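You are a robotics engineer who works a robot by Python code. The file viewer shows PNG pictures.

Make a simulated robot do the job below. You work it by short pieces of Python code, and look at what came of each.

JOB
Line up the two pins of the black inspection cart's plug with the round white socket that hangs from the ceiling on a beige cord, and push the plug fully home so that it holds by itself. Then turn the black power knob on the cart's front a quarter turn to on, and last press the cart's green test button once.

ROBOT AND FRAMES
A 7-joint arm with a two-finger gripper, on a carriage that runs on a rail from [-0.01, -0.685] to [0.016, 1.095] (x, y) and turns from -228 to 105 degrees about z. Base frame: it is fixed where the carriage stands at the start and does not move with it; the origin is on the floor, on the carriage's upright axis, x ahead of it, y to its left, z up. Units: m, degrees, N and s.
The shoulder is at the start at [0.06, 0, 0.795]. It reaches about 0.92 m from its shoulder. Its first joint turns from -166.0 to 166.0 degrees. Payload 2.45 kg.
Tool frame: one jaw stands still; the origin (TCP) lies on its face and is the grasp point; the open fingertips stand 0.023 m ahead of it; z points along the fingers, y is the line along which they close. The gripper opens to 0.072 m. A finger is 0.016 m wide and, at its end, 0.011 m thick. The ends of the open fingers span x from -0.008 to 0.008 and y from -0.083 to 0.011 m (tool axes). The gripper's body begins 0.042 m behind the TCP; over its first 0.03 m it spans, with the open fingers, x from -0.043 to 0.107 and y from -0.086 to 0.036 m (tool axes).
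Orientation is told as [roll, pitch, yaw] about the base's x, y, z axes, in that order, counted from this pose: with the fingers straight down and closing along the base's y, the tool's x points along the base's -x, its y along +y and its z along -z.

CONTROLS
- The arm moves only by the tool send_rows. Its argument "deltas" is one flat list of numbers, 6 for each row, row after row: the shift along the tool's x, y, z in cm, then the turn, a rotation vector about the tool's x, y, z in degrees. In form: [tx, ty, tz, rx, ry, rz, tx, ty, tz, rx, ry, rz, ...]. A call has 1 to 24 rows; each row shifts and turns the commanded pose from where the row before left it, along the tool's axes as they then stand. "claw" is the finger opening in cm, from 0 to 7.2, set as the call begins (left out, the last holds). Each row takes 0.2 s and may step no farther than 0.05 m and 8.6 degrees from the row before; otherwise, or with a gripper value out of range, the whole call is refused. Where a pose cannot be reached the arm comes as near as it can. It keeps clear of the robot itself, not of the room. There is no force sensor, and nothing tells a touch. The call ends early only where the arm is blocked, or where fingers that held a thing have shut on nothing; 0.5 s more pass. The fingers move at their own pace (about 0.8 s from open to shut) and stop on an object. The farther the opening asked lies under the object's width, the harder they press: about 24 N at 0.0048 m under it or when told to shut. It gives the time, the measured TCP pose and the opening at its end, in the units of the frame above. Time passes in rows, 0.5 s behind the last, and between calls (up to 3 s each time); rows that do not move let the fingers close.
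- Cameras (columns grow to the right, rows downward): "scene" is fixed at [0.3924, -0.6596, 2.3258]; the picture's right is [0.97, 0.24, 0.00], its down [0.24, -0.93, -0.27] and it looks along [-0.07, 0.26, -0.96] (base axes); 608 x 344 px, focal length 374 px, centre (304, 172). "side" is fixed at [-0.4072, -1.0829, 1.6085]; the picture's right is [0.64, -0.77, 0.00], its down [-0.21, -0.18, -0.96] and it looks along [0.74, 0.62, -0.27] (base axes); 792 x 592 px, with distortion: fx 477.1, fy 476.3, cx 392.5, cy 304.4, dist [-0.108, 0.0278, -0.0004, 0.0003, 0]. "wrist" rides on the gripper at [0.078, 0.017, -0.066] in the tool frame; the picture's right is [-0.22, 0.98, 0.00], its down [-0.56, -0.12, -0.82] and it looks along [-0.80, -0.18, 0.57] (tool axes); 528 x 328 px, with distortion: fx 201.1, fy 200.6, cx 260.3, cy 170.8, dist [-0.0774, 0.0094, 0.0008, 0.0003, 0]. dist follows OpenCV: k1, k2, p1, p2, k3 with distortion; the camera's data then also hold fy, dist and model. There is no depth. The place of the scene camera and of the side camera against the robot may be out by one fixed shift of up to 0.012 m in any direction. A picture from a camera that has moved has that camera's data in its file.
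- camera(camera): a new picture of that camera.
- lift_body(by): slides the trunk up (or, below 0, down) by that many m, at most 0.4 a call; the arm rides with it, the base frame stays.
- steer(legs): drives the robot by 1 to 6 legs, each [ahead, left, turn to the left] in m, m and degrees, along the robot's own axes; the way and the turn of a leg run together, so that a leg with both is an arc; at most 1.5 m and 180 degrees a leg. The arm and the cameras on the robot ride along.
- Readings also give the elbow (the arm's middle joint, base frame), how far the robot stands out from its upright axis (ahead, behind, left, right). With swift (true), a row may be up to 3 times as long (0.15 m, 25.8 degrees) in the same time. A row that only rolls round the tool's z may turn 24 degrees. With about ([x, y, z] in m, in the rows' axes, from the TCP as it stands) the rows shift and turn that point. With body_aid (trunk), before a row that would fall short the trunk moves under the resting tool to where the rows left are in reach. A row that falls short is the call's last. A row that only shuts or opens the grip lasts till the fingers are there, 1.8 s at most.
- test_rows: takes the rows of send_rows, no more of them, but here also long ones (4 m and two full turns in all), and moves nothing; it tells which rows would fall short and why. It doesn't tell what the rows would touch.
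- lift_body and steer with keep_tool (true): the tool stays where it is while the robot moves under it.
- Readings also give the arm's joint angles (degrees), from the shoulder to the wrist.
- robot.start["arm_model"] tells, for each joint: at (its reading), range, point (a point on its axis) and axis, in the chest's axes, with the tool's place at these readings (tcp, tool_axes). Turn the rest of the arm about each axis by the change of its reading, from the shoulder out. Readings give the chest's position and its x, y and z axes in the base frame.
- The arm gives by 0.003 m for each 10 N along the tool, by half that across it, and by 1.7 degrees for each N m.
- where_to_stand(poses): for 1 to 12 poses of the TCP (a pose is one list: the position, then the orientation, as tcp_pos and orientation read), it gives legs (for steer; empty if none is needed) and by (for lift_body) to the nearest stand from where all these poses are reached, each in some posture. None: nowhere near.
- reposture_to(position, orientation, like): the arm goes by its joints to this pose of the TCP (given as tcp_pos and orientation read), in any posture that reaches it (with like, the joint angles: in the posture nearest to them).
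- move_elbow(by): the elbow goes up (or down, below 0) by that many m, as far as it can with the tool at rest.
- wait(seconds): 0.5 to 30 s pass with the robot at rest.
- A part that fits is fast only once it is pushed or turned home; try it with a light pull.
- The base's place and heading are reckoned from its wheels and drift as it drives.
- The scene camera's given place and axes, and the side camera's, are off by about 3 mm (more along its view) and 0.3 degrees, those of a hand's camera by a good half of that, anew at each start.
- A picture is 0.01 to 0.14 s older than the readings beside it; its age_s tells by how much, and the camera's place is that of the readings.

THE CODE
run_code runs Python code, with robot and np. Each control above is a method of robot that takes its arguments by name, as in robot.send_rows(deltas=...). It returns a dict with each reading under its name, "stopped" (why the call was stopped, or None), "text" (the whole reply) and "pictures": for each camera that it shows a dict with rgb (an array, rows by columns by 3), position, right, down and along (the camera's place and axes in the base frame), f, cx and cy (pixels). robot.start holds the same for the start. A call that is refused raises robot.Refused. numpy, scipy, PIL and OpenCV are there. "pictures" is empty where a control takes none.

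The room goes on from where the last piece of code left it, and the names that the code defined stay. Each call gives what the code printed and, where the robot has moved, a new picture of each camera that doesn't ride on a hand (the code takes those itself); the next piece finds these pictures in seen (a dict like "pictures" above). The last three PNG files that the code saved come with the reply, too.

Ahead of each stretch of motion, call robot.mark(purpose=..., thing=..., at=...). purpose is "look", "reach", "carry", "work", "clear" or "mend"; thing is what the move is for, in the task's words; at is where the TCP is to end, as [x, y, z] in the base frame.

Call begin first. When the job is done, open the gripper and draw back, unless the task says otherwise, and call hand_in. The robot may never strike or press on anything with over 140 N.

Request:
begin()

```text
The code runs in /workdir/runs/start0.
t: 0.0
tcp_pos: [0.3682, -0.1493, 0.9998]
orientation: [0.0, 0.0, 0.0]
gripper_width: 0.072
joint angles: [16.9, -3.1, -8.4, 103.4, -29.3, 95.4, -54.1]
elbow: [0.0741, -0.0106, 1.2015]
trunk travel left (down, up): [-0.278, 0.312]
robot x, y, heading: [-0.0009, 0.001, 0.0]
stands out: [0.432, 0.228, 1.307, 0.896]
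chest position: [-0.0001, 0.0001, 0.7955]
chest axes: [[1.0, 0.0, 0.0], [0.0, 1.0, 0.0], [0.0, 0.0, 1.0]]
at 0 s; pictures: scene, side
```

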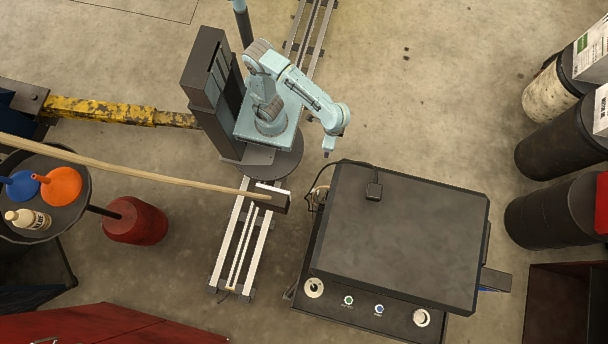

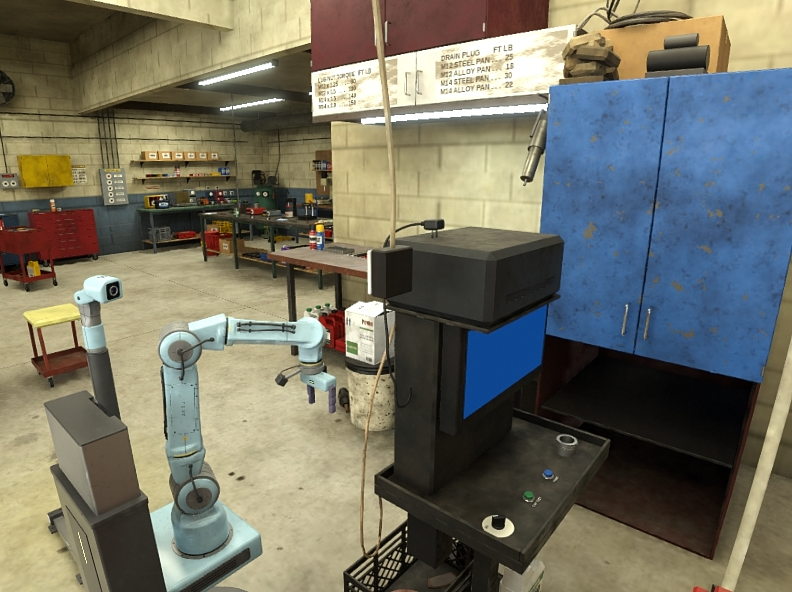

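```python
from PIL import Image
import cv2
s=robot.start
print({k:v for k,v in s.items() if k not in('pictures','text')})
for k,p in s['pictures'].items():
    print(k,{a:b for a,b in p.items() if a!='rgb'},p['rgb'].shape)
def crop(p,box,sc,name):
    im=Image.fromarray(p['rgb']).crop(box); im=im.resize((im.width*sc,im.height*sc),Image.BICUBIC); im.save(name)
crop(s['pictures']['scene'],(220,130,450,344),5,'a.png')
crop(s['pictures']['side'],(340,190,480,330),7,'b.png')
w=robot.camera(camera='wrist')
print({a:b for a,b in w['pictures']['wrist'].items() if a!='rgb'})
crop(w['pictures']['wrist'],(0,0,528,328),2,'c.png')
```

```text
{'stopped': None, 't': 0.0, 'tcp_pos': [0.3682, -0.1493, 0.9998], 'orientation': [0.0, 0.0, 0.0], 'gripper_width': 0.072, 'joint angles': [16.9, -3.1, -8.4, 103.4, -29.3, 95.4, -54.1], 'elbow': [0.0741, -0.0106, 1.2015], 'trunk travel left (down, up)': [-0.278, 0.312], 'robot x, y, heading': [-0.0009, 0.001, 0.0], 'stands out': [0.432, 0.228, 1.307, 0.896], 'chest position': [-0.0001, 0.0001, 0.7955], 'chest axes': [[1.0, 0.0, 0.0], [0.0, 1.0, 0.0], [0.0, 0.0, 1.0]], 'arm_model': {'at': [16.94, -3.12, -8.43, 103.44, -29.25, 95.38, -54.06], 'range': [[-164.0, 164.0], [-84.0, 118.0], [-147.0, 147.0], [2.0, 147.0], [-164.0, 164.0], [-164.0, 164.0], [-172.0, 172.0]], 'point': [[0.06, 0.0, -0.1684], [0.06, 0.0, 0.0], [0.0537, 0.0019, 0.1216], [0.0734, -0.0099, 0.4073], [0.1718, -0.0567, 0.4263], [0.3678, -0.1493, 0.3867], [0.3678, -0.1493, 0.3167]], 'axis': [[0.0, 0.0, -1.0], [0.2914, 0.9566, 0.0], [-0.0521, 0.0159, 0.9985], [0.4283, 0.9036, 0.008], [0.8895, -0.42, -0.1798], [0.7011, 0.5082, -0.5002], [0.0, 0.0, -1.0]], 'slides': [False, False, False, False, False, False, False], 'tcp': [0.3678, -0.1493, 0.2051], 'tool_axes': [[-1.0, 0.0, 0.0], [0.0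, 1.0, 0.0], [0.0, 0.0, -1.0]]}}
scene {'position': array([ 0.3924, -0.6596,  2.3258]), 'right': array([0.9697, 0.2441, 0.    ]), 'down': array([ 0.2352, -0.9344, -0.2675]), 'along': array([-0.0653,  0.2594, -0.9636]), 'f': 374.3, 'cx': 304.0, 'cy': 172.0, 'age_s': 0.121} (344, 608, 3)
wrist {'position': array([ 0.2909, -0.1303,  1.0647]), 'right': array([2.161e-01, 9.763e-01, 9.000e-04]), 'down': array([ 0.5604, -0.1248,  0.8188]), 'along': array([ 0.7996, -0.1764, -0.5741]), 'f': 201.1, 'cx': 260.3, 'cy': 170.8, 'fy': 200.6, 'dist': array([-0.0774,  0.0094,  0.0008,  0.0003,  0.    ]), 'model': 'radial', 'age_s': 0.116} (328, 528, 3)
side {'position': array([-0.4072, -1.0829,  1.6085]), 'right': array([ 0.6407, -0.7678,  0.    ]), 'down': array([-0.2099, -0.1751, -0.9619]), 'along': array([ 0.7385,  0.6163, -0.2733]), 'f': 477.1, 'cx': 392.5, 'cy': 304.4, 'fy': 476.3, 'dist': array([-0.108 ,  0.0278, -0.0004,  0.0003,  0.    ]), 'model': 'radial', 'age_s': 0.109} (592, 792, 3)
{'position': array([ 0.2909, -0.1303,  1.0647]), 'right': array([2.161e-01, 9.763e-01, 9.000e-04]), 'down': array([ 0.5604, -0.1248,  0.8188]), 'along': array([ 0.7996, -0.1764, -0.5741]), 'f': 201.1, 'cx': 260.3, 'cy': 170.8, 'fy': 200.6, 'dist': array([-0.0774,  0.0094,  0.0008,  0.0003,  0.    ]), 'model': 'radial', 'age_s': 0.116}
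at 0 s; pictures: a.png, b.png, c.png
```

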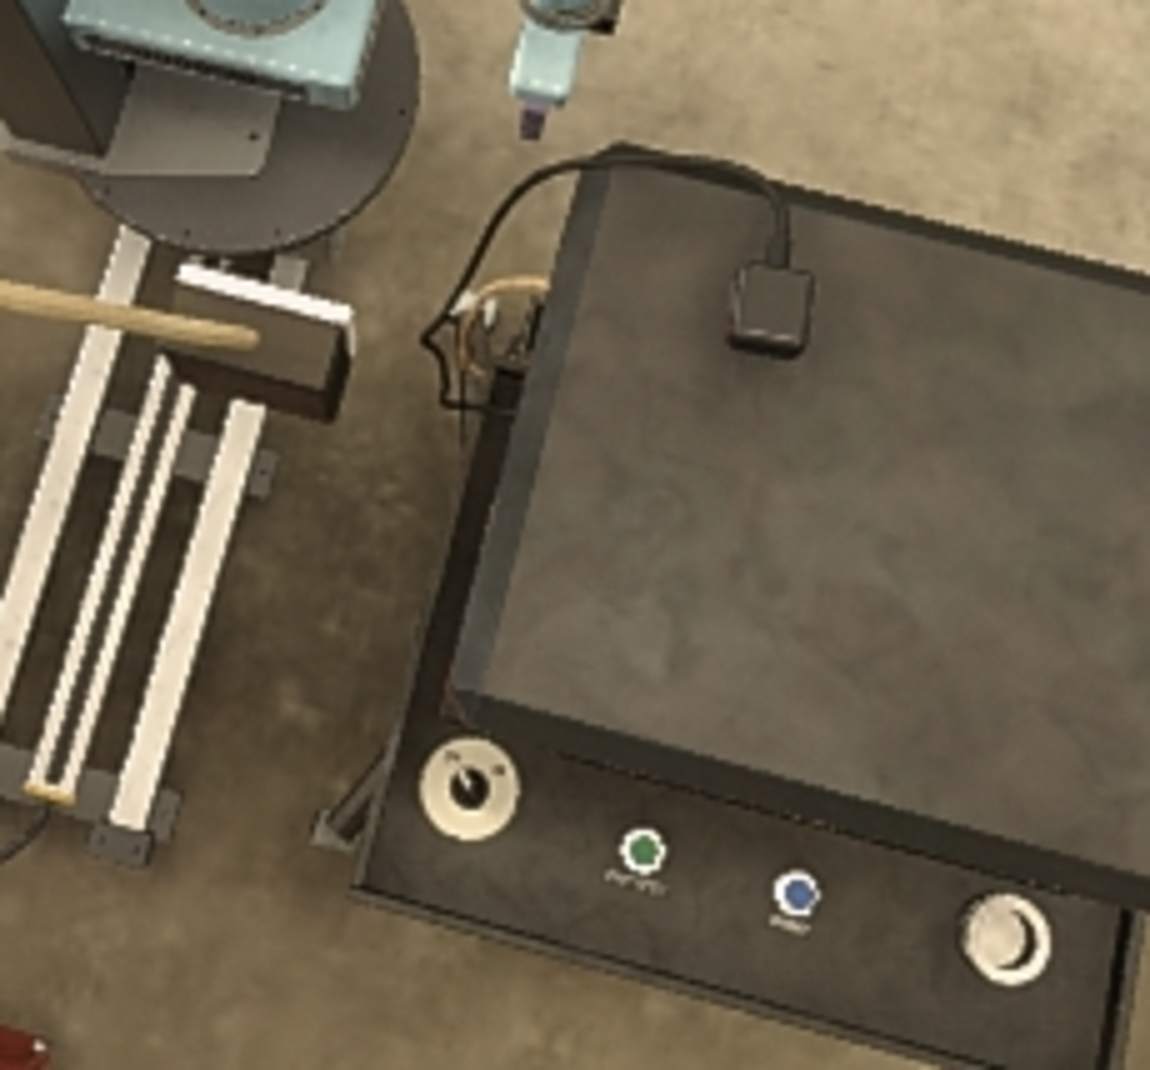

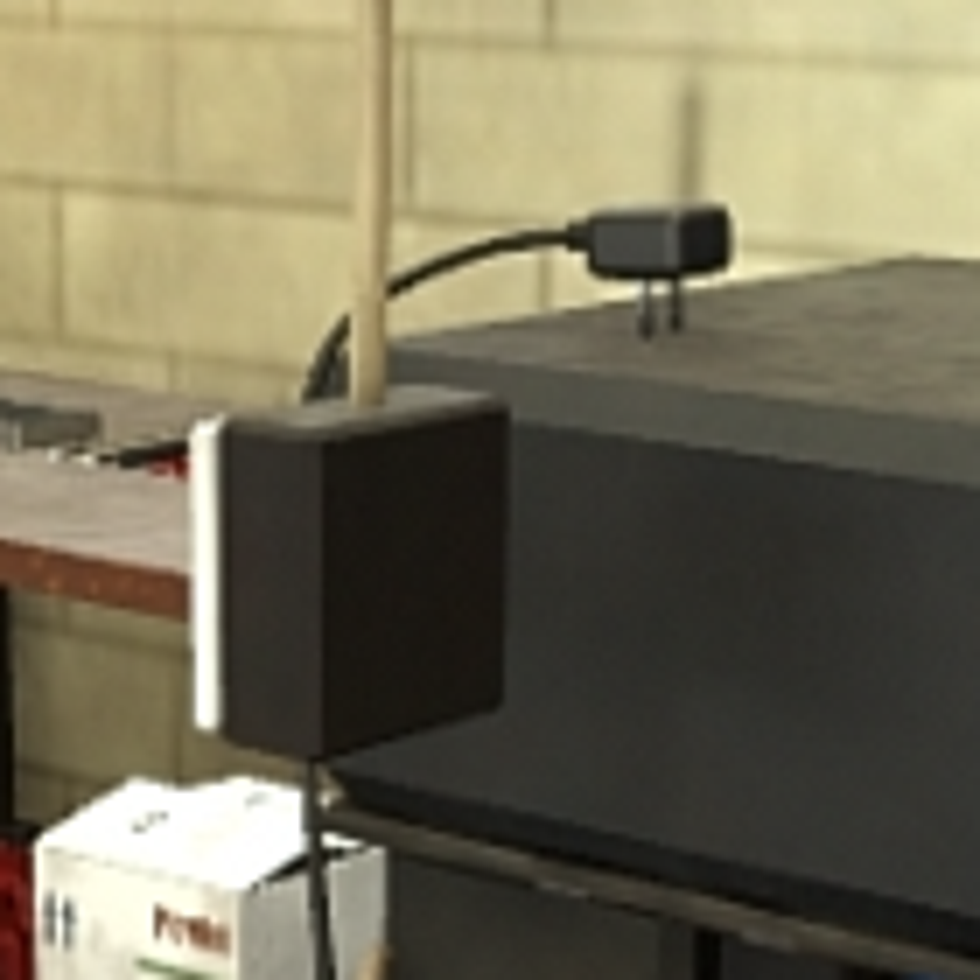

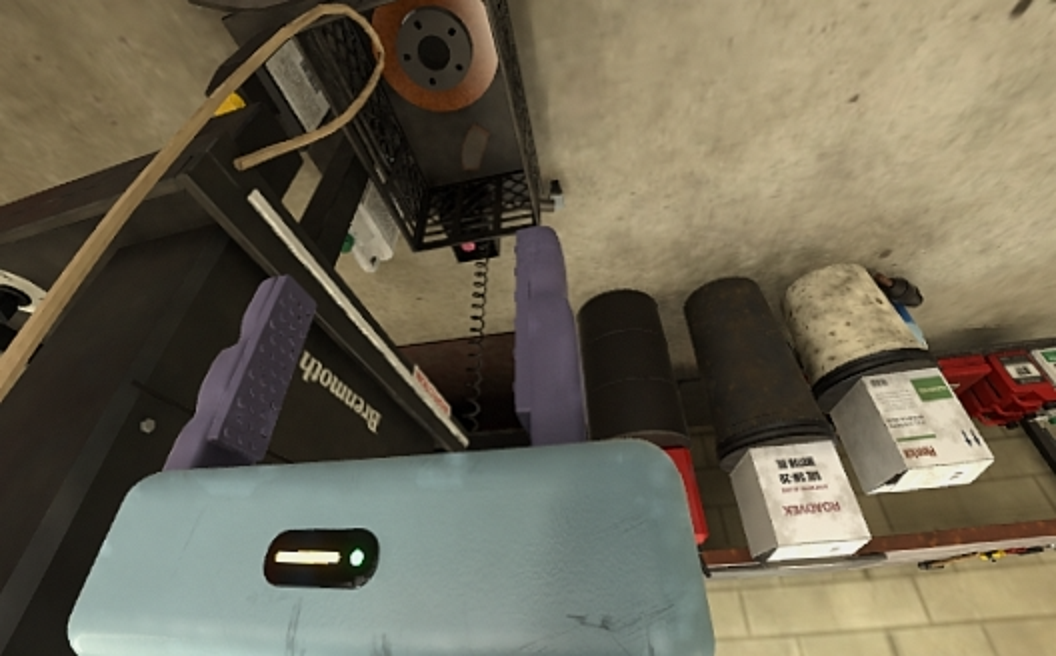

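```python
from scipy.spatial.transform import Rotation as Rot
np.set_printoptions(precision=4,suppress=True)
def K(p): return np.array([[p['f'],0,p['cx']],[0,p.get('fy',p['f']),p['cy']],[0,0,1.]])
def Rc(p):
    R=np.array([p['right'],p['down'],p['along']],float).T
    u,_,vt=np.linalg.svd(R); return u@vt
def D(p): return np.array(p.get('dist',np.zeros(5)),float)
def ray(p,uv):
    n=cv2.undistortPointsIter(np.array([[uv]],float),K(p),D(p),None,None,(3,100,1e-9))[0,0]
    d=Rc(p)@np.array([n[0],n[1],1]); return np.array(p['position'],float),d/np.linalg.norm(d)
def proj(p,X):
    X=np.atleast_2d(np.array(X,float)); Xc=(X-p['position'])@Rc(p)
    return cv2.projectPoints(Xc,np.zeros(3),np.zeros(3),K(p),D(p))[0][:,0]
def tri(*obs):
    A=np.zeros((3,3));b=np.zeros(3);rs=[]
    for p,uv in obs:
        o,d=ray(p,uv);M=np.eye(3)-np.outer(d,d);A+=M;b+=M@o;rs.append((o,M))
    X=np.linalg.solve(A,b);return X,[round(float(np.linalg.norm(M@(X-o))),4) for o,M in rs]
def onz(p,uv,z,ax=2):
    o,d=ray(p,uv);return o+d*(z-o[ax])/d[ax]
S0=s['pictures']['scene'];D0=s['pictures']['side']
a=lambda x,y:(220+x/5-.5,130+y/5-.5)
b=lambda x,y:(340+x/7-.5,190+y/7-.5)
print('plug top ctr',tri((S0,a(773,302)),(D0,b(660,208))))
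print('cord exit',tri((S0,a(778,255)),(D0,b(580,237))))
print('socket cord',tri((S0,a(252,338)),(D0,b(368,405))))
print('socket top -x -y',tri((S0,a(165,345)),(D0,b(324,442))))
print('socket top +x -y',tri((S0,a(330,390)),(D0,b(510,402))))
print('socket white -x top',tri((S0,a(182,268)),(D0,b(200,422))))
print('knob',tri((S0,a(468,788)),(D0,(498,519))))
print('green',tri((S0,a(644,850)),(D0,(528.5,494))))
print('blue',tri((S0,a(797,893)),(D0,(548,473))))
print('cart top -x -y',tri((S0,a(487,692)),(D0,(497,254))))
crop(D0,(440,410,620,580),6,'a.png')
crop(D0,(410,208,456,246),22,'b.png')
crop(S0,(355,170,395,210),24,'c.png')
```

```text
plug top ctr (array([ 0.5026, -0.4425,  1.4988]), [0.0041, 0.0041])
cord exit (array([ 0.5007, -0.4147,  1.487 ]), [0.0014, 0.0014])
socket cord (array([ 0.2738, -0.5096,  1.4678]), [0.0031, 0.0031])
socket top -x -y (array([ 0.2361, -0.5238,  1.4648]), [0.0051, 0.0051])
socket top +x -y (array([ 0.3155, -0.5247,  1.4652]), [0.0038, 0.0038])
socket white -x top (array([ 0.233 , -0.4852,  1.4661]), [0.0037, 0.0037])
knob (array([ 0.4371, -0.6931,  0.8362]), [0.0024, 0.0024])
green (array([ 0.5778, -0.7047,  0.8261]), [0.0027, 0.0027])
blue (array([ 0.6971, -0.7068,  0.823 ]), [0.0028, 0.0028])
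cart top -x -y (array([ 0.421 , -0.6443,  1.4508]), [0.0098, 0.0098])
at 0 s; pictures: a.png, b.png, c.png
```

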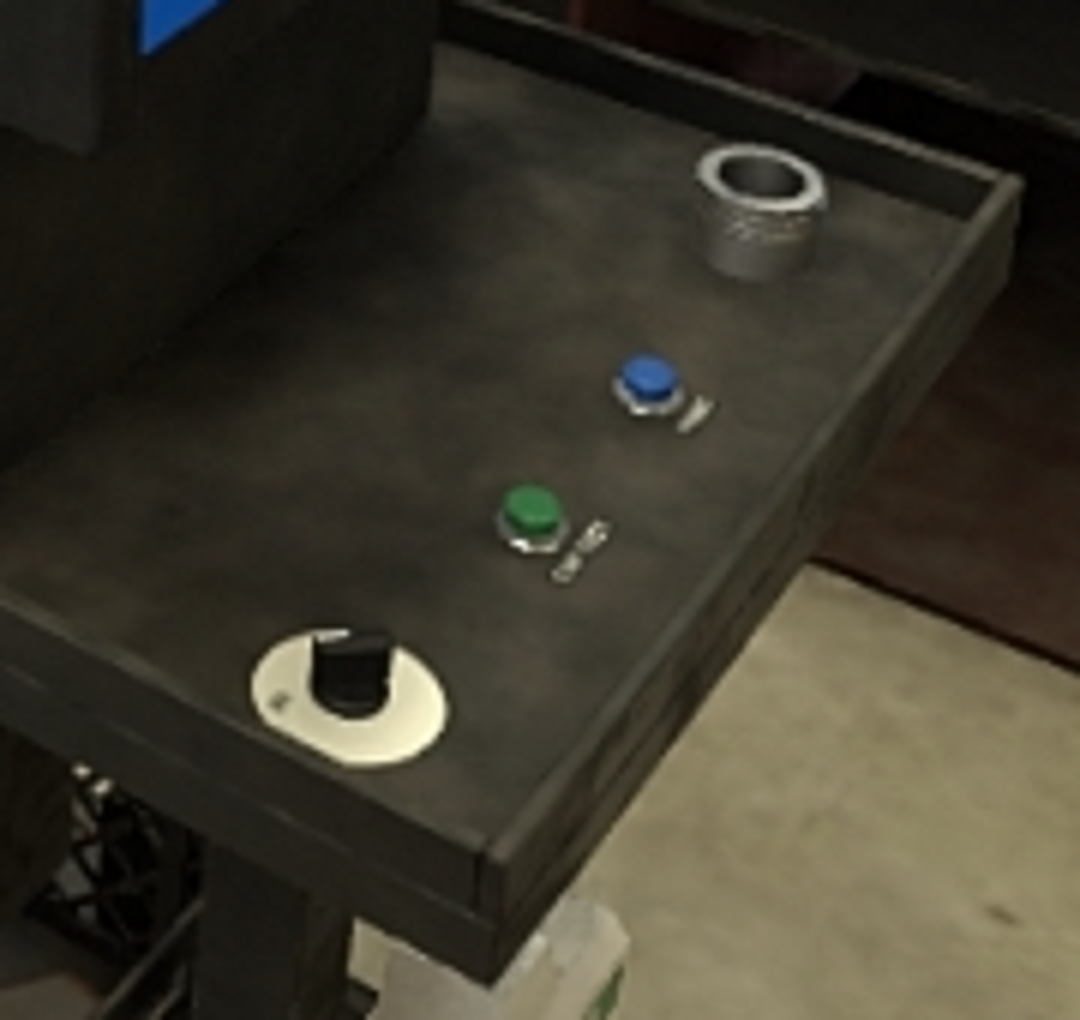

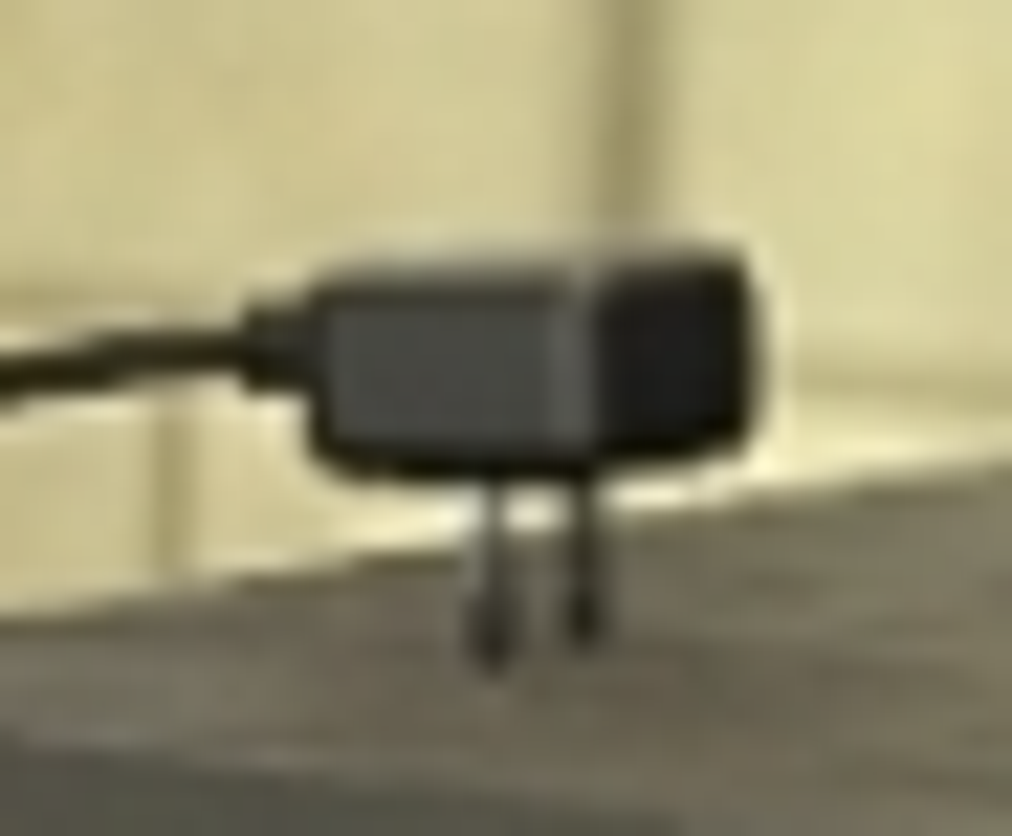

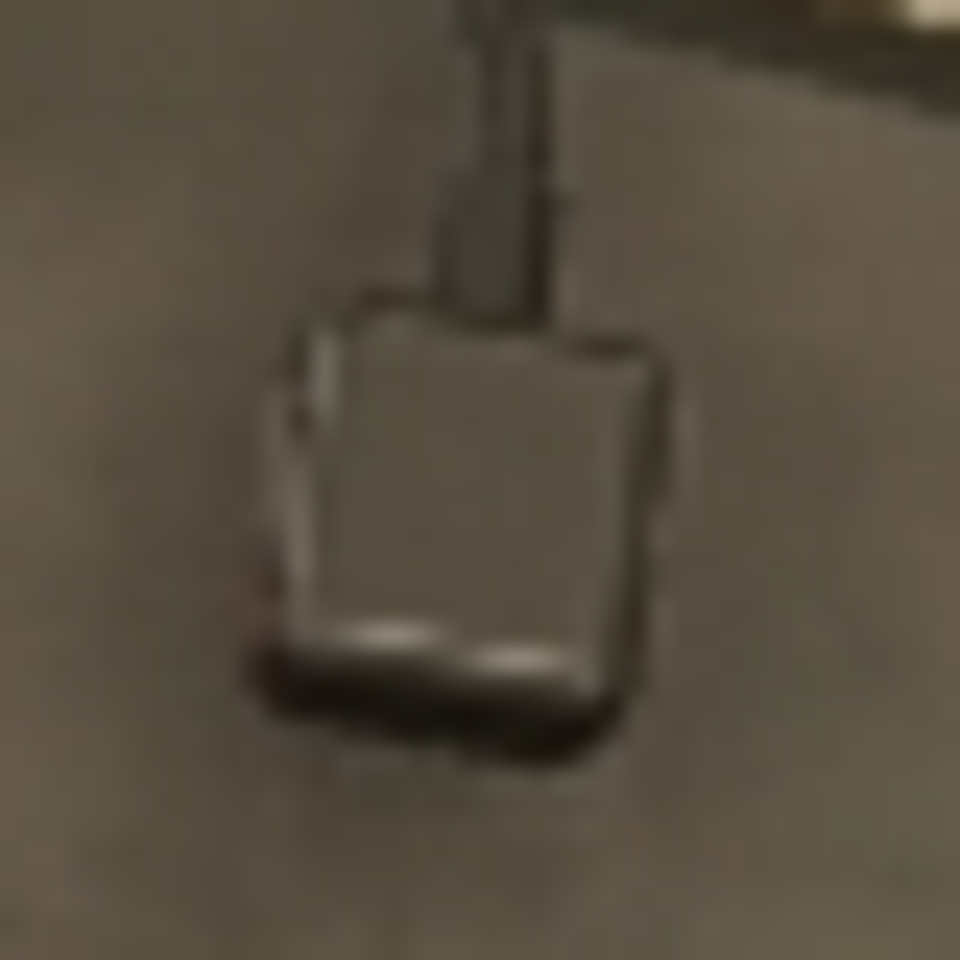

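```python
from scipy.optimize import least_squares
AM=s['arm_model'];q0=np.array(AM['at']);PT=np.array(AM['point']);AX=np.array(AM['axis']);AX/=np.linalg.norm(AX,axis=1)[:,None];RG=np.array(AM['range'])
R0=np.diag([-1.,1,-1])
def fk(q,chest=(0,0,.7955),hd=0):
    R=Rot.from_euler('z',hd,degrees=True).as_matrix();t=np.array(chest,float);pts=[]
    for i in range(7):
        pts.append(R@PT[i]+t)
        Ri=Rot.from_rotvec(AX[i]*np.radians(q[i]-q0[i])).as_matrix()
        t=t+R@(PT[i]-Ri@PT[i]);R=R@Ri
    return R@np.array(AM['tcp'])+t,R@R0,np.array(pts)
def o2R(o): return Rot.from_euler('xyz',o,degrees=True).as_matrix()@R0
def R2o(R): return Rot.from_matrix(R@R0).as_euler('xyz',degrees=True)
def ik(p,R,qi,chest,hd=0,w=1e-4):
    def f(q):
        P,Q,_=fk(q,chest,hd)
        return np.r_[(P-p)*10,Rot.from_matrix(Q@R.T).as_rotvec()*2,w*(q-qi)]
    r=least_squares(f,np.clip(qi,RG[:,0]+.1,RG[:,1]-.1),bounds=(RG[:,0],RG[:,1]))
    return r.x,np.linalg.norm(r.fun[:3])/10,np.degrees(np.linalg.norm(r.fun[3:6])/2)
Rz=lambda d:Rot.from_euler('z',d,degrees=True).as_matrix()
Rx=lambda d:Rot.from_euler('x',d,degrees=True).as_matrix()
Ry=lambda d:Rot.from_euler('y',d,degrees=True).as_matrix()
c=lambda x,y:(355+x/24-.5,170+y/24-.5)
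for uv in [(310,300),(670,355),(615,700),(280,640)]: print(onz(S0,c(*uv),1.499))
for uv in [(612,165),(487,692),(580,160),(455,690)]: print('cart',onz(S0,a(*uv),1.452))
for yaw in(-90,90):
  for th in (0,10,20,30,40):
    for y0 in(-.15,-.22,-.3):
        R=Rz(4)@Rx(-th)@Rz(yaw)@R0
        p=np.array([.502,-.442,1.492])+R[:,1]*.018
        q,e,ea=ik(p,R,q0,(0,y0,1.105))
        print(yaw,th,y0,q.round(0),round(e,4),round(ea,1),fk(q,(0,y0,1.105))[2][3])
R=Rz(4)@Rx(-25)@Rz(-90)@R0
print(robot.where_to_stand(poses=[[.52,-.44,1.492,*R2o(R)]]))
print(robot.where_to_stand(poses=[[.52,-.44,1.492,0,0,-86]]))
print(robot.where_to_stand(poses=[[.484,-.44,1.492,0,0,94]]))
```

```text
[ 0.4821 -0.4247  1.499 ]
[ 0.5162 -0.4216  1.499 ]
[ 0.5175 -0.4556  1.499 ]
[ 0.4859 -0.4576  1.499 ]
cart [ 0.417  -0.3785  1.452 ]
cart [ 0.4164 -0.6356  1.452 ]
cart [ 0.4013 -0.3798  1.452 ]
cart [ 0.4022 -0.6382  1.452 ]
-90 0 -0.15 [ 32.  34.  -0.  19. -74. 164. -21.] 0.0343 8.6 [ 0.2783 -0.2879  1.4204]
-90 0 -0.22 [ 26.  29.  -0.  26. -74. 164. -14.] 0.0218 6.2 [ 0.2691 -0.3203  1.4402]
-90 0 -0.3 [ 17.  25.  -0.  33. -74. 164.  -5.] 0.0135 4.2 [ 0.2582 -0.3606  1.456 ]
-90 10 -0.15 [ 27.  36. -13.  15. -74. 164. -26.] 0.0248 5.6 [ 0.2944 -0.2798  1.4123]
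-90 10 -0.22 [ 18.  31. -16.  23. -74. 164. -20.] 0.0129 3.5 [ 0.2853 -0.3046  1.434 ]
-90 10 -0.3 [  6.  27. -20.  30. -74. 164. -12.] 0.0064 1.9 [ 0.2721 -0.3363  1.4512]
-90 20 -0.15 [ 23.  37. -29.  12. -63. 156. -22.] 0.0137 3.0 [ 0.3045 -0.2715  1.4077]
-90 20 -0.22 [ 13.  34. -29.  18. -74. 164. -24.] 0.0026 0.6 [ 0.3021 -0.2964  1.4239]
-90 20 -0.3 [ -2.  28. -35.  31. -67. 154.  -8.] 0.0 0.0 [ 0.2771 -0.3129  1.4498]
-90 30 -0.15 [ 19.  38. -35.  12. -58. 146. -16.] 0.0014 0.3 [ 0.3109 -0.2601  1.4068]
-90 30 -0.22 [  3.  27. -33.  34. -58. 131.   3.] 0.0 0.0 [ 0.2733 -0.2533  1.4508]
-90 30 -0.3 [ -9.  23. -32.  42. -65. 133.  11.] 0.0 0.0 [ 0.2505 -0.2914  1.4653]
-90 40 -0.15 [  8.  27. -32.  38. -53. 112.  11.] 0.0 0.0 [ 0.2703 -0.1991  1.4507]
-90 40 -0.22 [ -3.  22. -30.  47. -61. 114.  19.] 0.0 0.0 [ 0.2449 -0.2309  1.4681]
-90 40 -0.3 [-12.  20. -27.  50. -71. 121.  24.] 0.0 0.0 [ 0.2279 -0.281   1.476 ]
90 0 -0.15 [  55.   30.   56.   36.  -90.  148. -172.] 0.0288 9.8 [ 0.2114 -0.3138  1.4462]
90 0 -0.22 [  50.   26.   52.   40.  -90.  154. -172.] 0.0181 6.3 [ 0.2112 -0.3542  1.4589]
90 0 -0.3 [  41.   22.   45.   42.  -90.  161. -172.] 0.0089 3.1 [ 0.2133 -0.3959  1.4703]
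90 10 -0.15 [  50.   28.   47.   37.  -90.  142. -172.] 0.0201 7.1 [ 0.2158 -0.2945  1.4529]
90 10 -0.22 [  44.   24.   42.   41.  -90.  149. -172.] 0.0113 4.0 [ 0.2142 -0.3321  1.4653]
90 10 -0.3 [  32.   20.   33.   43.  -90.  155. -172.] 0.0041 1.5 [ 0.2143 -0.3712  1.4755]
90 20 -0.15 [  45.   26.   38.   38.  -90.  137. -172.] 0.0104 3.8 [ 0.2219 -0.2763  1.4571]
90 20 -0.22 [  36.   22.   31.   41.  -90.  143. -172.] 0.0032 1.2 [ 0.2189 -0.3108  1.4693]
90 20 -0.3 [   5.   17.  -11.   46.  -71.  141. -171.] 0.0 0.0 [ 0.2153 -0.3198  1.4814]
90 30 -0.15 [  33.   24.   17.   38.  -82.  129. -172.] 0.0001 0.0 [ 0.2315 -0.2495  1.4612]
90 30 -0.22 [  10.   18.  -12.   48.  -67.  124. -166.] 0.0 0.0 [ 0.2155 -0.2571  1.48  ]
90 30 -0.3 [  -0.   14.  -11.   53.  -73.  129. -160.] 0.0 0.0 [ 0.1971 -0.3071  1.4888]
90 40 -0.15 [  15.   19.  -13.   51.  -64.  108. -161.] 0.0 0.0 [ 0.2161 -0.202   1.478 ]
90 40 -0.22 [   6.   14.  -12.   57.  -70.  112. -155.] 0.0 0.0 [ 0.1942 -0.243   1.4892]
90 40 -0.3 [  -4.   12.  -11.   60.  -79.  121. -150.] 0.0 0.0 [ 0.1809 -0.2987  1.4943]
{'stopped': None, 'text': 'legs: None\nby: None', 'legs': None, 'by': None, 'pictures': {}}
{'stopped': None, 'text': 'legs: None\nby: None', 'legs': None, 'by': None, 'pictures': {}}
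{'stopped': None, 'text': 'legs: None\nby: None', 'legs': None, 'by': None, 'pictures': {}}
at 0 s; pictures: scene, side
```

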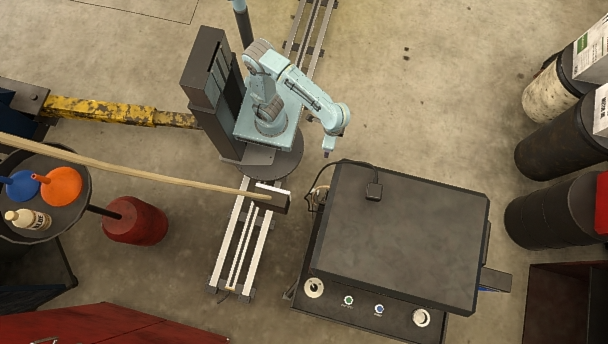

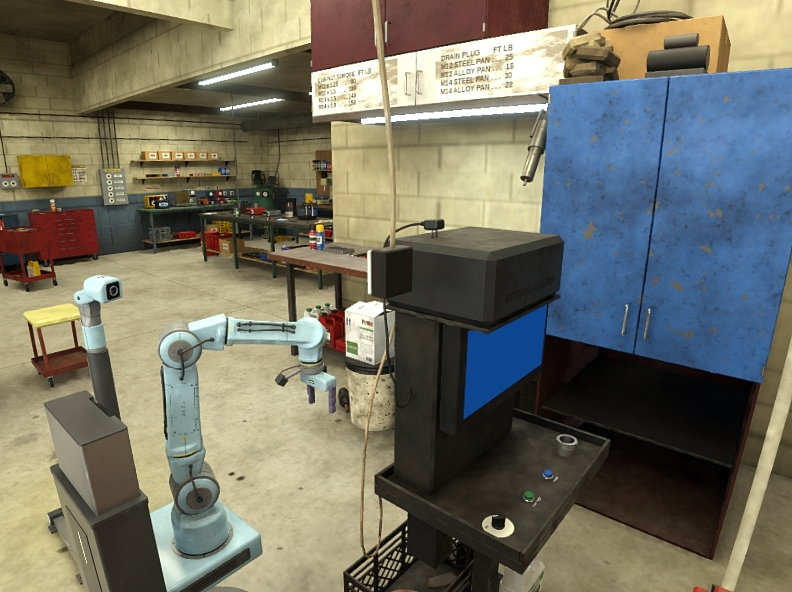

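```python
for th in (30,35,40,45,50):
    R=Rz(5)@Rx(-th)@Rz(-90)@R0
    Ri=Rx(-90-th)@Rz(-90)@R0
    pg=np.array([.501,-.440,1.489])+R[:,1]*.018-R[:,2]*.013
    pi_=np.array([.274,-.47,1.42])+Ri[:,1]*.018-Ri[:,2]*.013
    print(th,robot.where_to_stand(poses=[[*pg,*R2o(R)]])['text'].replace('\n',' '),'|',robot.where_to_stand(poses=[[*pg,*R2o(R)],[*pi_,*R2o(Ri)]])['text'].replace('\n',' '))
    for y0 in (-.15,-.2,-.25):
        ch=(0,y0,1.105)
        q,e,ea=ik(pg+[0,0,.02],R,q0,ch);q2,e2,ea2=ik(pi_,Ri,q,ch)
        print('  ',y0,q.round(0),round(e,4),q2.round(0),round(e2,4),fk(q2,ch)[2][3])
crop(D0,(340,230,450,430),5,'a.png')
```

```text
30 legs: None by: None | legs: None by: None
   -0.15 [ 19.  36. -30.  12. -62. 145. -15.] 0.0117 [  92.   -7.   54.  136. -164.  101.  115.] 0.0 [ 0.0918 -0.1249  1.5106]
   -0.2 [ 12.  35. -37.  12. -66. 155. -21.] 0.0051 [  40.   -7.   15.  139. -164.  113.  102.] 0.0 [ 0.0544 -0.1823  1.5122]
   -0.25 [  5.  34. -43.  14. -73. 163. -26.] 0.0002 [  18.   -9.    5.  141. -164.  125.   89.] 0.0 [ 0.0336 -0.2375  1.5116]
35 legs: None by: None | legs: None by: None
   -0.15 [ 17.  36. -34.  12. -59. 141. -13.] 0.0048 [ -55.   17. -101.  137. -164.   96.  130.] 0.0 [ 0.156  -0.0799  1.4949]
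   -0.2 [  7.  32. -37.  21. -61. 139.  -8.] 0.0 [  95.  -12.   61.  141. -164.  108.  114.] 0.0 [ 0.099  -0.1364  1.5058]
   -0.25 [ -3.  27. -37.  31. -64. 136.   0.] 0.0 [  63.  -11.   43.  143. -164.  120.  100.] 0.0 [ 0.0617 -0.1953  1.509 ]
40 legs: None by: None | legs: None by: None
   -0.15 [ 11.  32. -35.  24. -56. 126.  -1.] 0.0 [ -43.   29.  -99.  137. -164.   92.  145.] 0.0 [ 0.2254 -0.0497  1.4638]
   -0.2 [  1.  27. -34.  34. -60. 123.   7.] 0.0 [ 117.  -21.   75.  141. -164.  104.  127.] 0.0 [ 0.1546 -0.0962  1.4877]
   -0.25 [ -7.  24. -34.  39. -66. 125.  11.] 0.0 [  93.  -16.   65.  144. -164.  116.  111.] 0.0 [ 0.1002 -0.1532  1.4989]
45 legs: None by: None | legs: None by: None
   -0.15 [  5.  27. -33.  36. -56. 112.  11.] 0.0 [ 145.  -38.   81.  138. -164.   91.  157.] 0.0 [ 0.2847 -0.0397  1.4268]
   -0.2 [ -2.  23. -32.  42. -63. 113.  16.] 0.0 [ 129.  -30.   79.  142. -164.  101.  140.] 0.0 [ 0.2143 -0.069   1.4589]
   -0.25 [ -9.  21. -31.  45. -70. 118.  19.] 0.0 [ 110.  -24.   74.  145. -164.  112.  123.] 0.0 [ 0.1478 -0.1162  1.4799]
50 legs: [[-0.003, -0.2087, 0.0]] by: 0.3 | legs: [[-0.003, -0.2087, 0.0]] by: 0.3
   -0.15 [  2.  24. -32.  44. -60. 103.  19.] 0.0 [ 151.  -45.   82.  137. -164.   93.  163.] 0.0 [ 0.3253 -0.0454  1.3963]
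   -0.2 [ -5.  21. -29.  49. -67. 107.  24.] 0.0 [ 137.  -39.   80.  142. -164.  100.  150.] 0.0 [ 0.2681 -0.0585  1.4257]
   -0.25 [-11.  19. -27.  51. -75. 112.  26.] 0.0 [ 121.  -32.   77.  145. -164.  109.  134.] 0.0 [ 0.1998 -0.0901  1.4529]
at 0 s; pictures: scene, side, a.png
```

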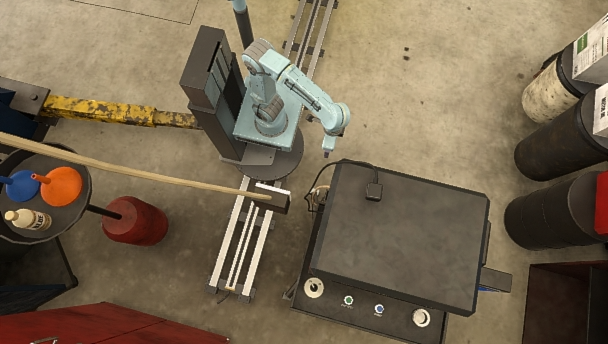

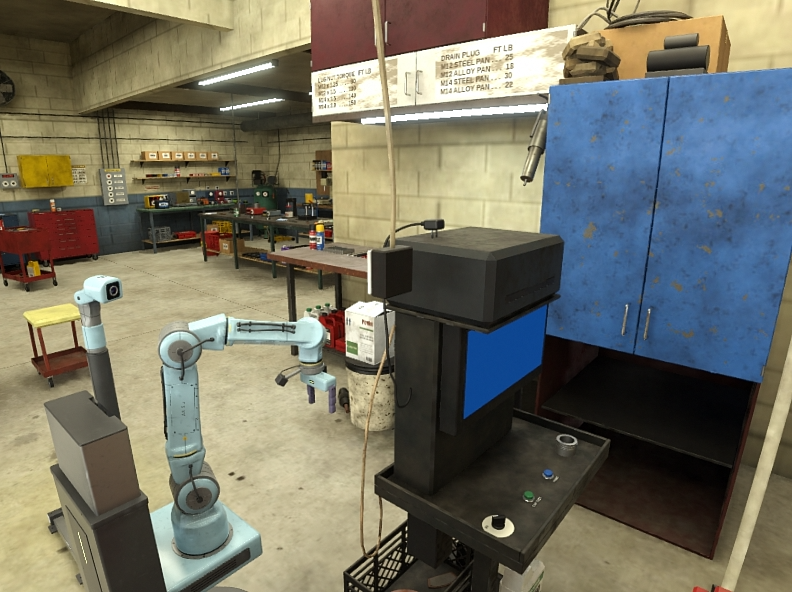

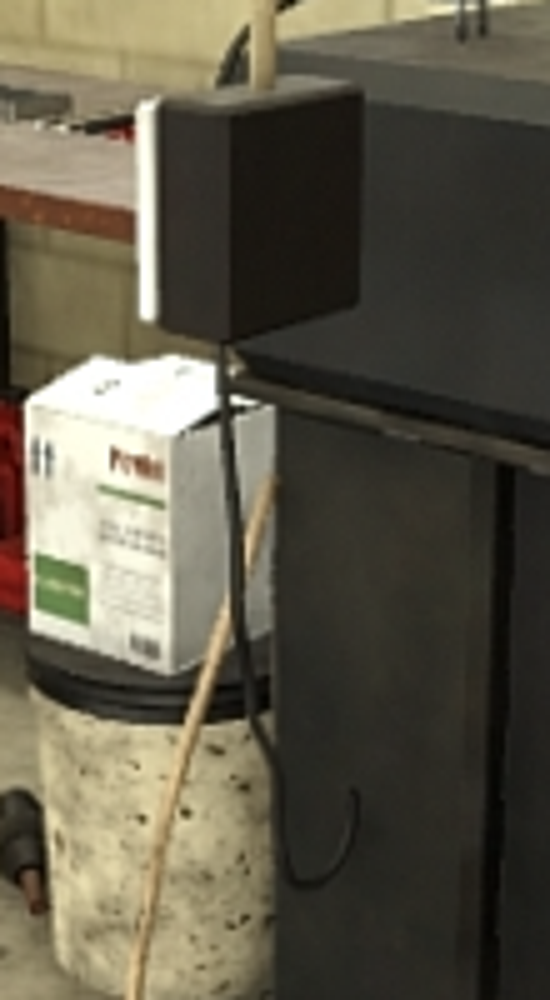

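```python
def rows_for(poses,p,R):
    out=[]
    for P,Q in poses:
        out+=list(R.T@(P-p)*100)+list(Rot.from_matrix(R.T@Q).as_rotvec(degrees=True));p,R=P,Q
    return [float(x) for x in out]
cur=[np.array(s['tcp_pos']),o2R(s['orientation'])]
for yaw in(-90,90):
 for th in (25,30,35,40):
    R=Rz(5)@Rx(-th)@Rz(yaw)@R0
    pg=np.array([.501,-.440,1.489])+R[:,1]*.018-R[:,2]*.013+[0,.24,-.31]
    print(yaw,th,robot.test_rows(deltas=rows_for([(pg+[-.05,.1,.02],R),(pg+[0,0,.015],R),(pg,R)],*cur))['text'])
rng=np.random.default_rng(0)
for yaw in(-90,90):
    th=35
    R=Rz(5)@Rx(-th)@Rz(yaw)@R0
    Ri=Rx(-90-th)@Rz(yaw)@R0
    pg=np.array([.501,-.440,1.489])+R[:,1]*.018-R[:,2]*.013
    pi_=np.array([.274,-.47,1.42])+Ri[:,1]*.018-Ri[:,2]*.013
    for nm,p,Q,ch in(('g',pg,R,(0,-.24,1.105)),('i',pi_,Ri,(0,-.24,1.105)),('i low',pi_,Ri,(0,-.24,.85)),('i back',pi_,Ri,(0,0,1.105))):
        got=set()
        for q5 in(-120,0,120):
          for q6 in(-100,100):
            for q7 in (-90,90):
              def f(q):
                P,Qq,_=fk(q,ch);return np.r_[(P-p)*10,Rot.from_matrix(Qq@Q.T).as_rotvec()*2,2e-4*q[2]]
              r=least_squares(f,[20,10,0,80,q5,q6,q7],bounds=(RG[:,0],RG[:,1]))
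              if np.linalg.norm(r.fun[:6])<.004: got.add(tuple(r.x.round(0)))
        print(yaw,nm,[list(map(int,g)) for g in got])
```

```text
-90 25 would fall short: row 2 (row 2: joint 6 at its end (1 is at the shoulder); short by 0.023 m and 0.0 degrees; another posture of the arm reaches the last pose; with body_aid the robot looks for a place from which the rows are in reach)
-90 30 every row is in reach
-90 35 every row is in reach
-90 40 every row is in reach
90 25 would fall short: row 2 (row 2: joint 7 at its end (1 is at the shoulder); short by 0.05 m and 0.0 degrees; another posture of the arm reaches the last pose; with body_aid the robot looks for a place from which the rows are in reach)
90 30 every row is in reach
90 35 every row is in reach
90 40 every row is in reach
-90 g [[6, 22, -10, 41, -164, -128, -75], [11, 22, 0, 41, -81, 130, 15]]
-90 i [[69, -11, 46, 143, -164, 118, 102], [135, -72, 53, 143, -164, 38, -160], [127, 16, 121, 143, 154, 164, 50], [17, -7, 0, 143, 101, -131, 4]]
-90 i low [[17, -17, 0, 103, -151, 88, 71], [133, -51, 37, 103, -164, 8, -167], [17, -17, 0, 103, 80, -88, -57], [-64, -32, -41, 103, 164, 128, 22], [164, -66, 21, 103, 103, 39, -64]]
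-90 i back [[53, 12, 0, 120, 61, -101, 4], [106, 23, 66, 120, 164, 114, 96]]
90 g [[164, -51, 47, 53, -67, -142, 70], [12, 15, 0, 53, -76, 123, -159], [-27, 35, -99, 53, -18, 118, 172], [-5, 16, -28, 53, -164, -119, 98]]
90 i [[150, -84, 40, 147, 155, 43, 63], [-27, -16, -38, 147, 109, -148, -172], [61, -15, 34, 147, -164, 113, -73], [129, -63, 53, 147, -164, 49, 7], [108, -38, 58, 147, 71, -77, -172], [-32, -18, -42, 147, 164, 153, -118]]
90 i low [[164, -64, 20, 106, -51, -43, -51], [123, -46, 34, 106, 40, -15, 172], [-59, -35, -35, 106, 164, 128, -161], [164, -64, 20, 106, 107, 43, 107], [127, -48, 33, 106, -164, 13, 5], [20, -21, 0, 106, 79, -84, 122], [20, -21, 0, 106, -150, 84, -107]]
90 i back [[117, 22, 73, 123, 56, -112, 172], [115, 20, 69, 123, 164, 111, -78], [53, 9, -5, 123, 57, -99, -172]]
at 0 s; pictures: scene, side
```

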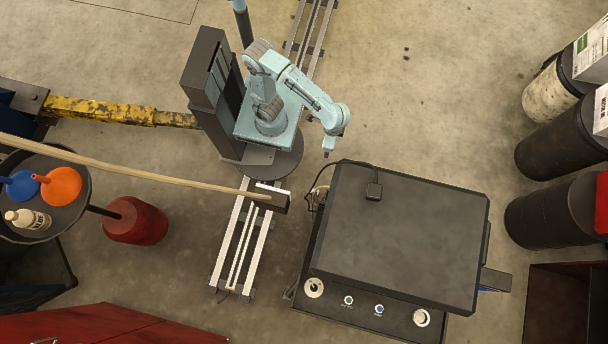

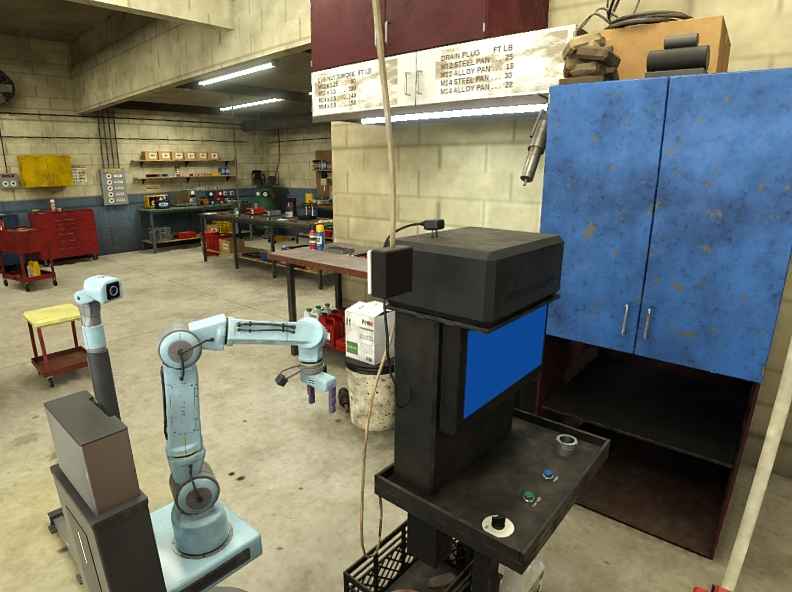

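```python
from scipy.interpolate import CubicSpline,PchipInterpolator
from scipy.spatial.transform import RotationSpline,Slerp
def plan(wps,start=None,v=.04,w=7.5,nmin=2,ease=True):
    p,R=start or cur
    P=np.array([p]+[x[0] for x in wps]);Q=Rot.from_matrix([R]+[x[1] for x in wps])
    d=[max(np.linalg.norm(P[i+1]-P[i])/v,np.degrees((Q[i].inv()*Q[i+1]).magnitude())/w,1e-3) for i in range(len(wps))]
    T=np.r_[0,np.cumsum(d)]
    fp=PchipInterpolator(T,P) if len(wps)>1 else (lambda t:P[0]+np.outer(t/T[-1],P[1]-P[0]))
    fr=Slerp(T,Q)
    n=max(nmin,int(np.ceil(T[-1])))
    while True:
        wt=np.ones(n)
        if ease and n>=4: wt[0]=wt[-1]=.5
        t=np.clip(np.cumsum(wt)/wt.sum()*T[-1],0,T[-1])
        poses=list(zip(fp(t),fr(t).as_matrix()))
        r=np.array(rows_for(poses,p,R)).reshape(-1,6)
        if np.linalg.norm(r[:,:3],axis=1).max()<=min(4.9,v*115) and np.linalg.norm(r[:,3:],axis=1).max()<=min(8.5,w*1.12): return poses
        n+=1
def show(r):
    print({k:r.get(k) for k in('stopped','t','tcp_pos','orientation','gripper_width','joint angles','elbow','trunk travel left (down, up)','robot x, y, heading','chest position')})
def sync(r):
    global last
    last=r;cur[0]=np.array(r['tcp_pos']);cur[1]=o2R(r['orientation']);show(r)
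def go(wps,claw=None,test=False,**k):
    global last
    poses=plan(wps,**k);assert len(poses)<=24,len(poses)
    d=rows_for(poses,*cur)
    t=robot.test_rows(deltas=d)['text']
    if test or 'every row' not in t: print(len(poses),'rows; NOT MOVED:',t);return None
    r=robot.send_rows(deltas=d,**({} if claw is None else {'claw':claw}));last=r
    show(r);cur[0],cur[1]=np.array(poses[-1][0]),poses[-1][1]
    print(len(poses),'rows; err mm',(np.array(r['tcp_pos'])-cur[0])*1000,'deg',Rot.from_matrix(o2R(r['orientation'])@cur[1].T).as_rotvec(degrees=True))
    if r['stopped']: print(r['text']);cur[0]=np.array(r['tcp_pos']);cur[1]=o2R(r['orientation'])
    return r
def cam(n='wrist'): return robot.camera(camera=n)['pictures'][n]
robot.mark(purpose='reach',thing="the cart's plug",at=[.518,-.43,1.50])
sync(robot.lift_body(by=.31))
R1=Rz(0)@Rx(-35)@Rz(-90)@R0
r=go([(np.array([.36,-.075,1.51]),R1)])
W1=cam();crop(W1,(0,0,528,328),2,'a.png')
```

```text
{'stopped': None, 't': 4.2, 'tcp_pos': [0.3679, -0.1499, 1.3093], 'orientation': [0.0, 0.0, 0.0], 'gripper_width': 0.072, 'joint angles': [16.8, -3.1, -8.6, 103.6, -29.2, 95.3, -54.0], 'elbow': [0.0734, -0.0085, 1.5128], 'trunk travel left (down, up)': [-0.588, 0.002], 'robot x, y, heading': [-0.0009, 0.001, 0.0], 'chest position': [0.0007, -0.0006, 1.1047]}
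{'stopped': None, 't': 7.1, 'tcp_pos': [0.3614, -0.0737, 1.5111], 'orientation': [0.1, -35.1, -89.8], 'gripper_width': 0.072, 'joint angles': [18.7, -4.1, 21.6, 73.8, -88.1, 138.2, 28.0], 'elbow': [0.0703, 0.0107, 1.5137], 'trunk travel left (down, up)': [-0.588, 0.002], 'robot x, y, heading': [-0.0009, 0.001, 0.0], 'chest position': [0.0006, -0.0005, 1.1045]}
13 rows; err mm [1.4 1.3 1.1] deg [-0.0999 -0.082   0.2574]
at 7 s; pictures: scene, side, a.png
```

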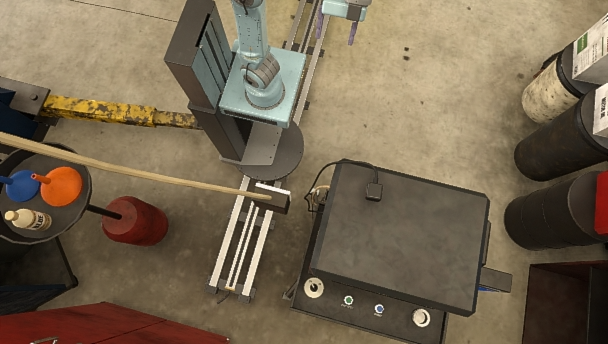

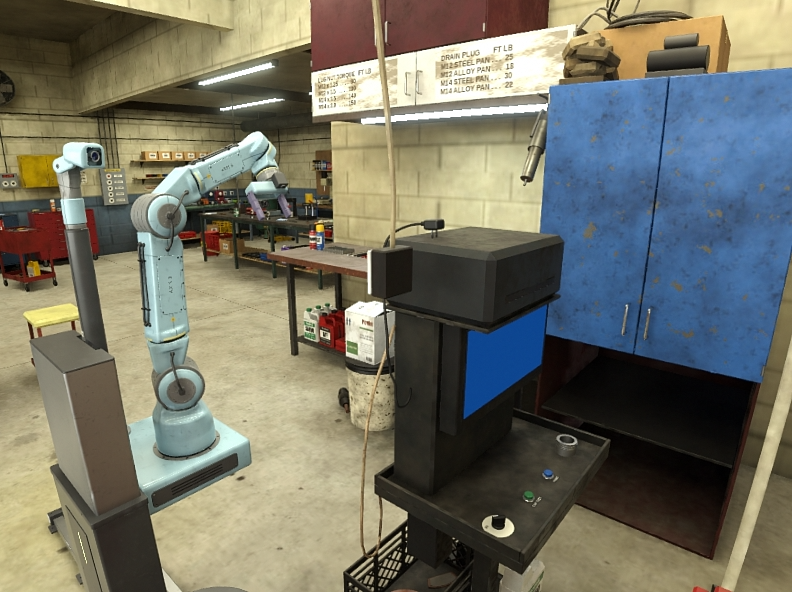

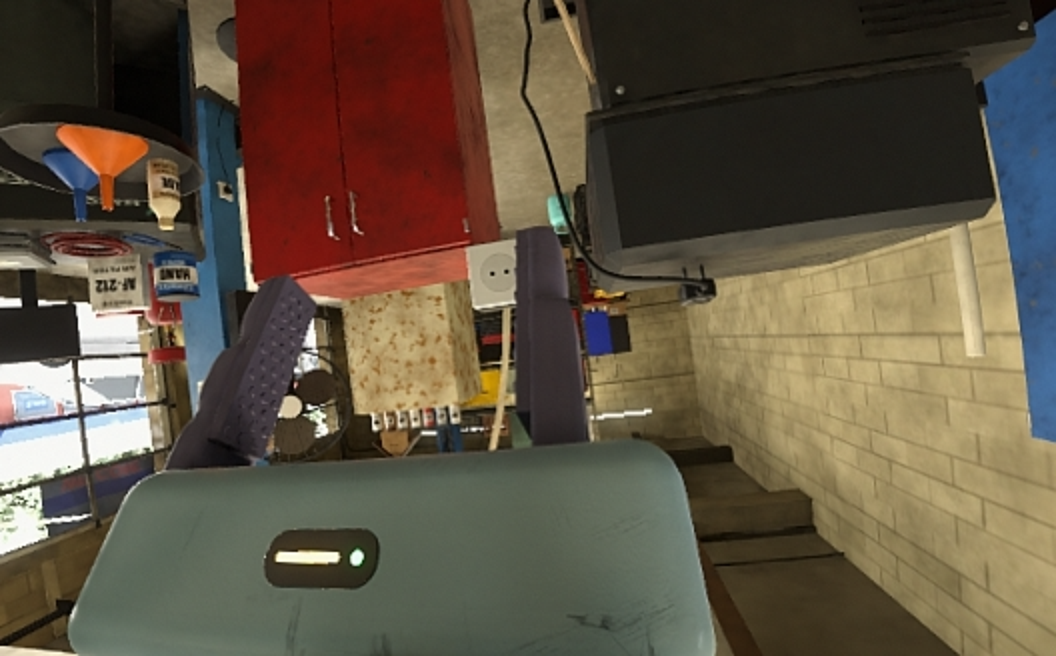

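```python
sync(robot.steer(legs=[[-.0035,-.24,0]]))
W2=cam();crop(W2,(0,0,528,328),2,'a.png')
print({k:v for k,v in W2.items() if k!='rgb'})
u=proj(W2,[.274,-.485,1.42])[0].astype(int);print(u);crop(W2,(u[0]-45,u[1]-45,u[0]+45,u[1]+45),10,'b.png')
u=proj(W2,[.5,-.44,1.48])[0].astype(int);print(u);crop(W2,(u[0]-45,u[1]-45,u[0]+45,u[1]+45),10,'c.png')
```

```text
{'stopped': None, 't': 9.1, 'tcp_pos': [0.357, -0.3121, 1.5099], 'orientation': [0.1, -35.0, -90.3], 'gripper_width': 0.072, 'joint angles': [18.8, -4.0, 21.6, 73.7, -88.5, 138.7, 27.9], 'elbow': [0.0664, -0.2224, 1.5122], 'trunk travel left (down, up)': [-0.588, 0.002], 'robot x, y, heading': [-0.0025, -0.237, 0.0], 'chest position': [-0.0043, -0.235, 1.1045]}
{'position': array([ 0.3756, -0.2105,  1.5188]), 'right': array([ 0.9747, -0.1847,  0.1252]), 'down': array([-0.1251,  0.0123,  0.9921]), 'along': array([-0.1848, -0.9827, -0.0111]), 'f': 201.1, 'cx': 260.3, 'cy': 170.8, 'fy': 200.6, 'dist': array([-0.0774,  0.0094,  0.0008,  0.0003,  0.    ]), 'model': 'radial', 'age_s': 0.092}
[218 110]
[409 117]
at 9 s; pictures: scene, side, a.png, b.png, c.png
```

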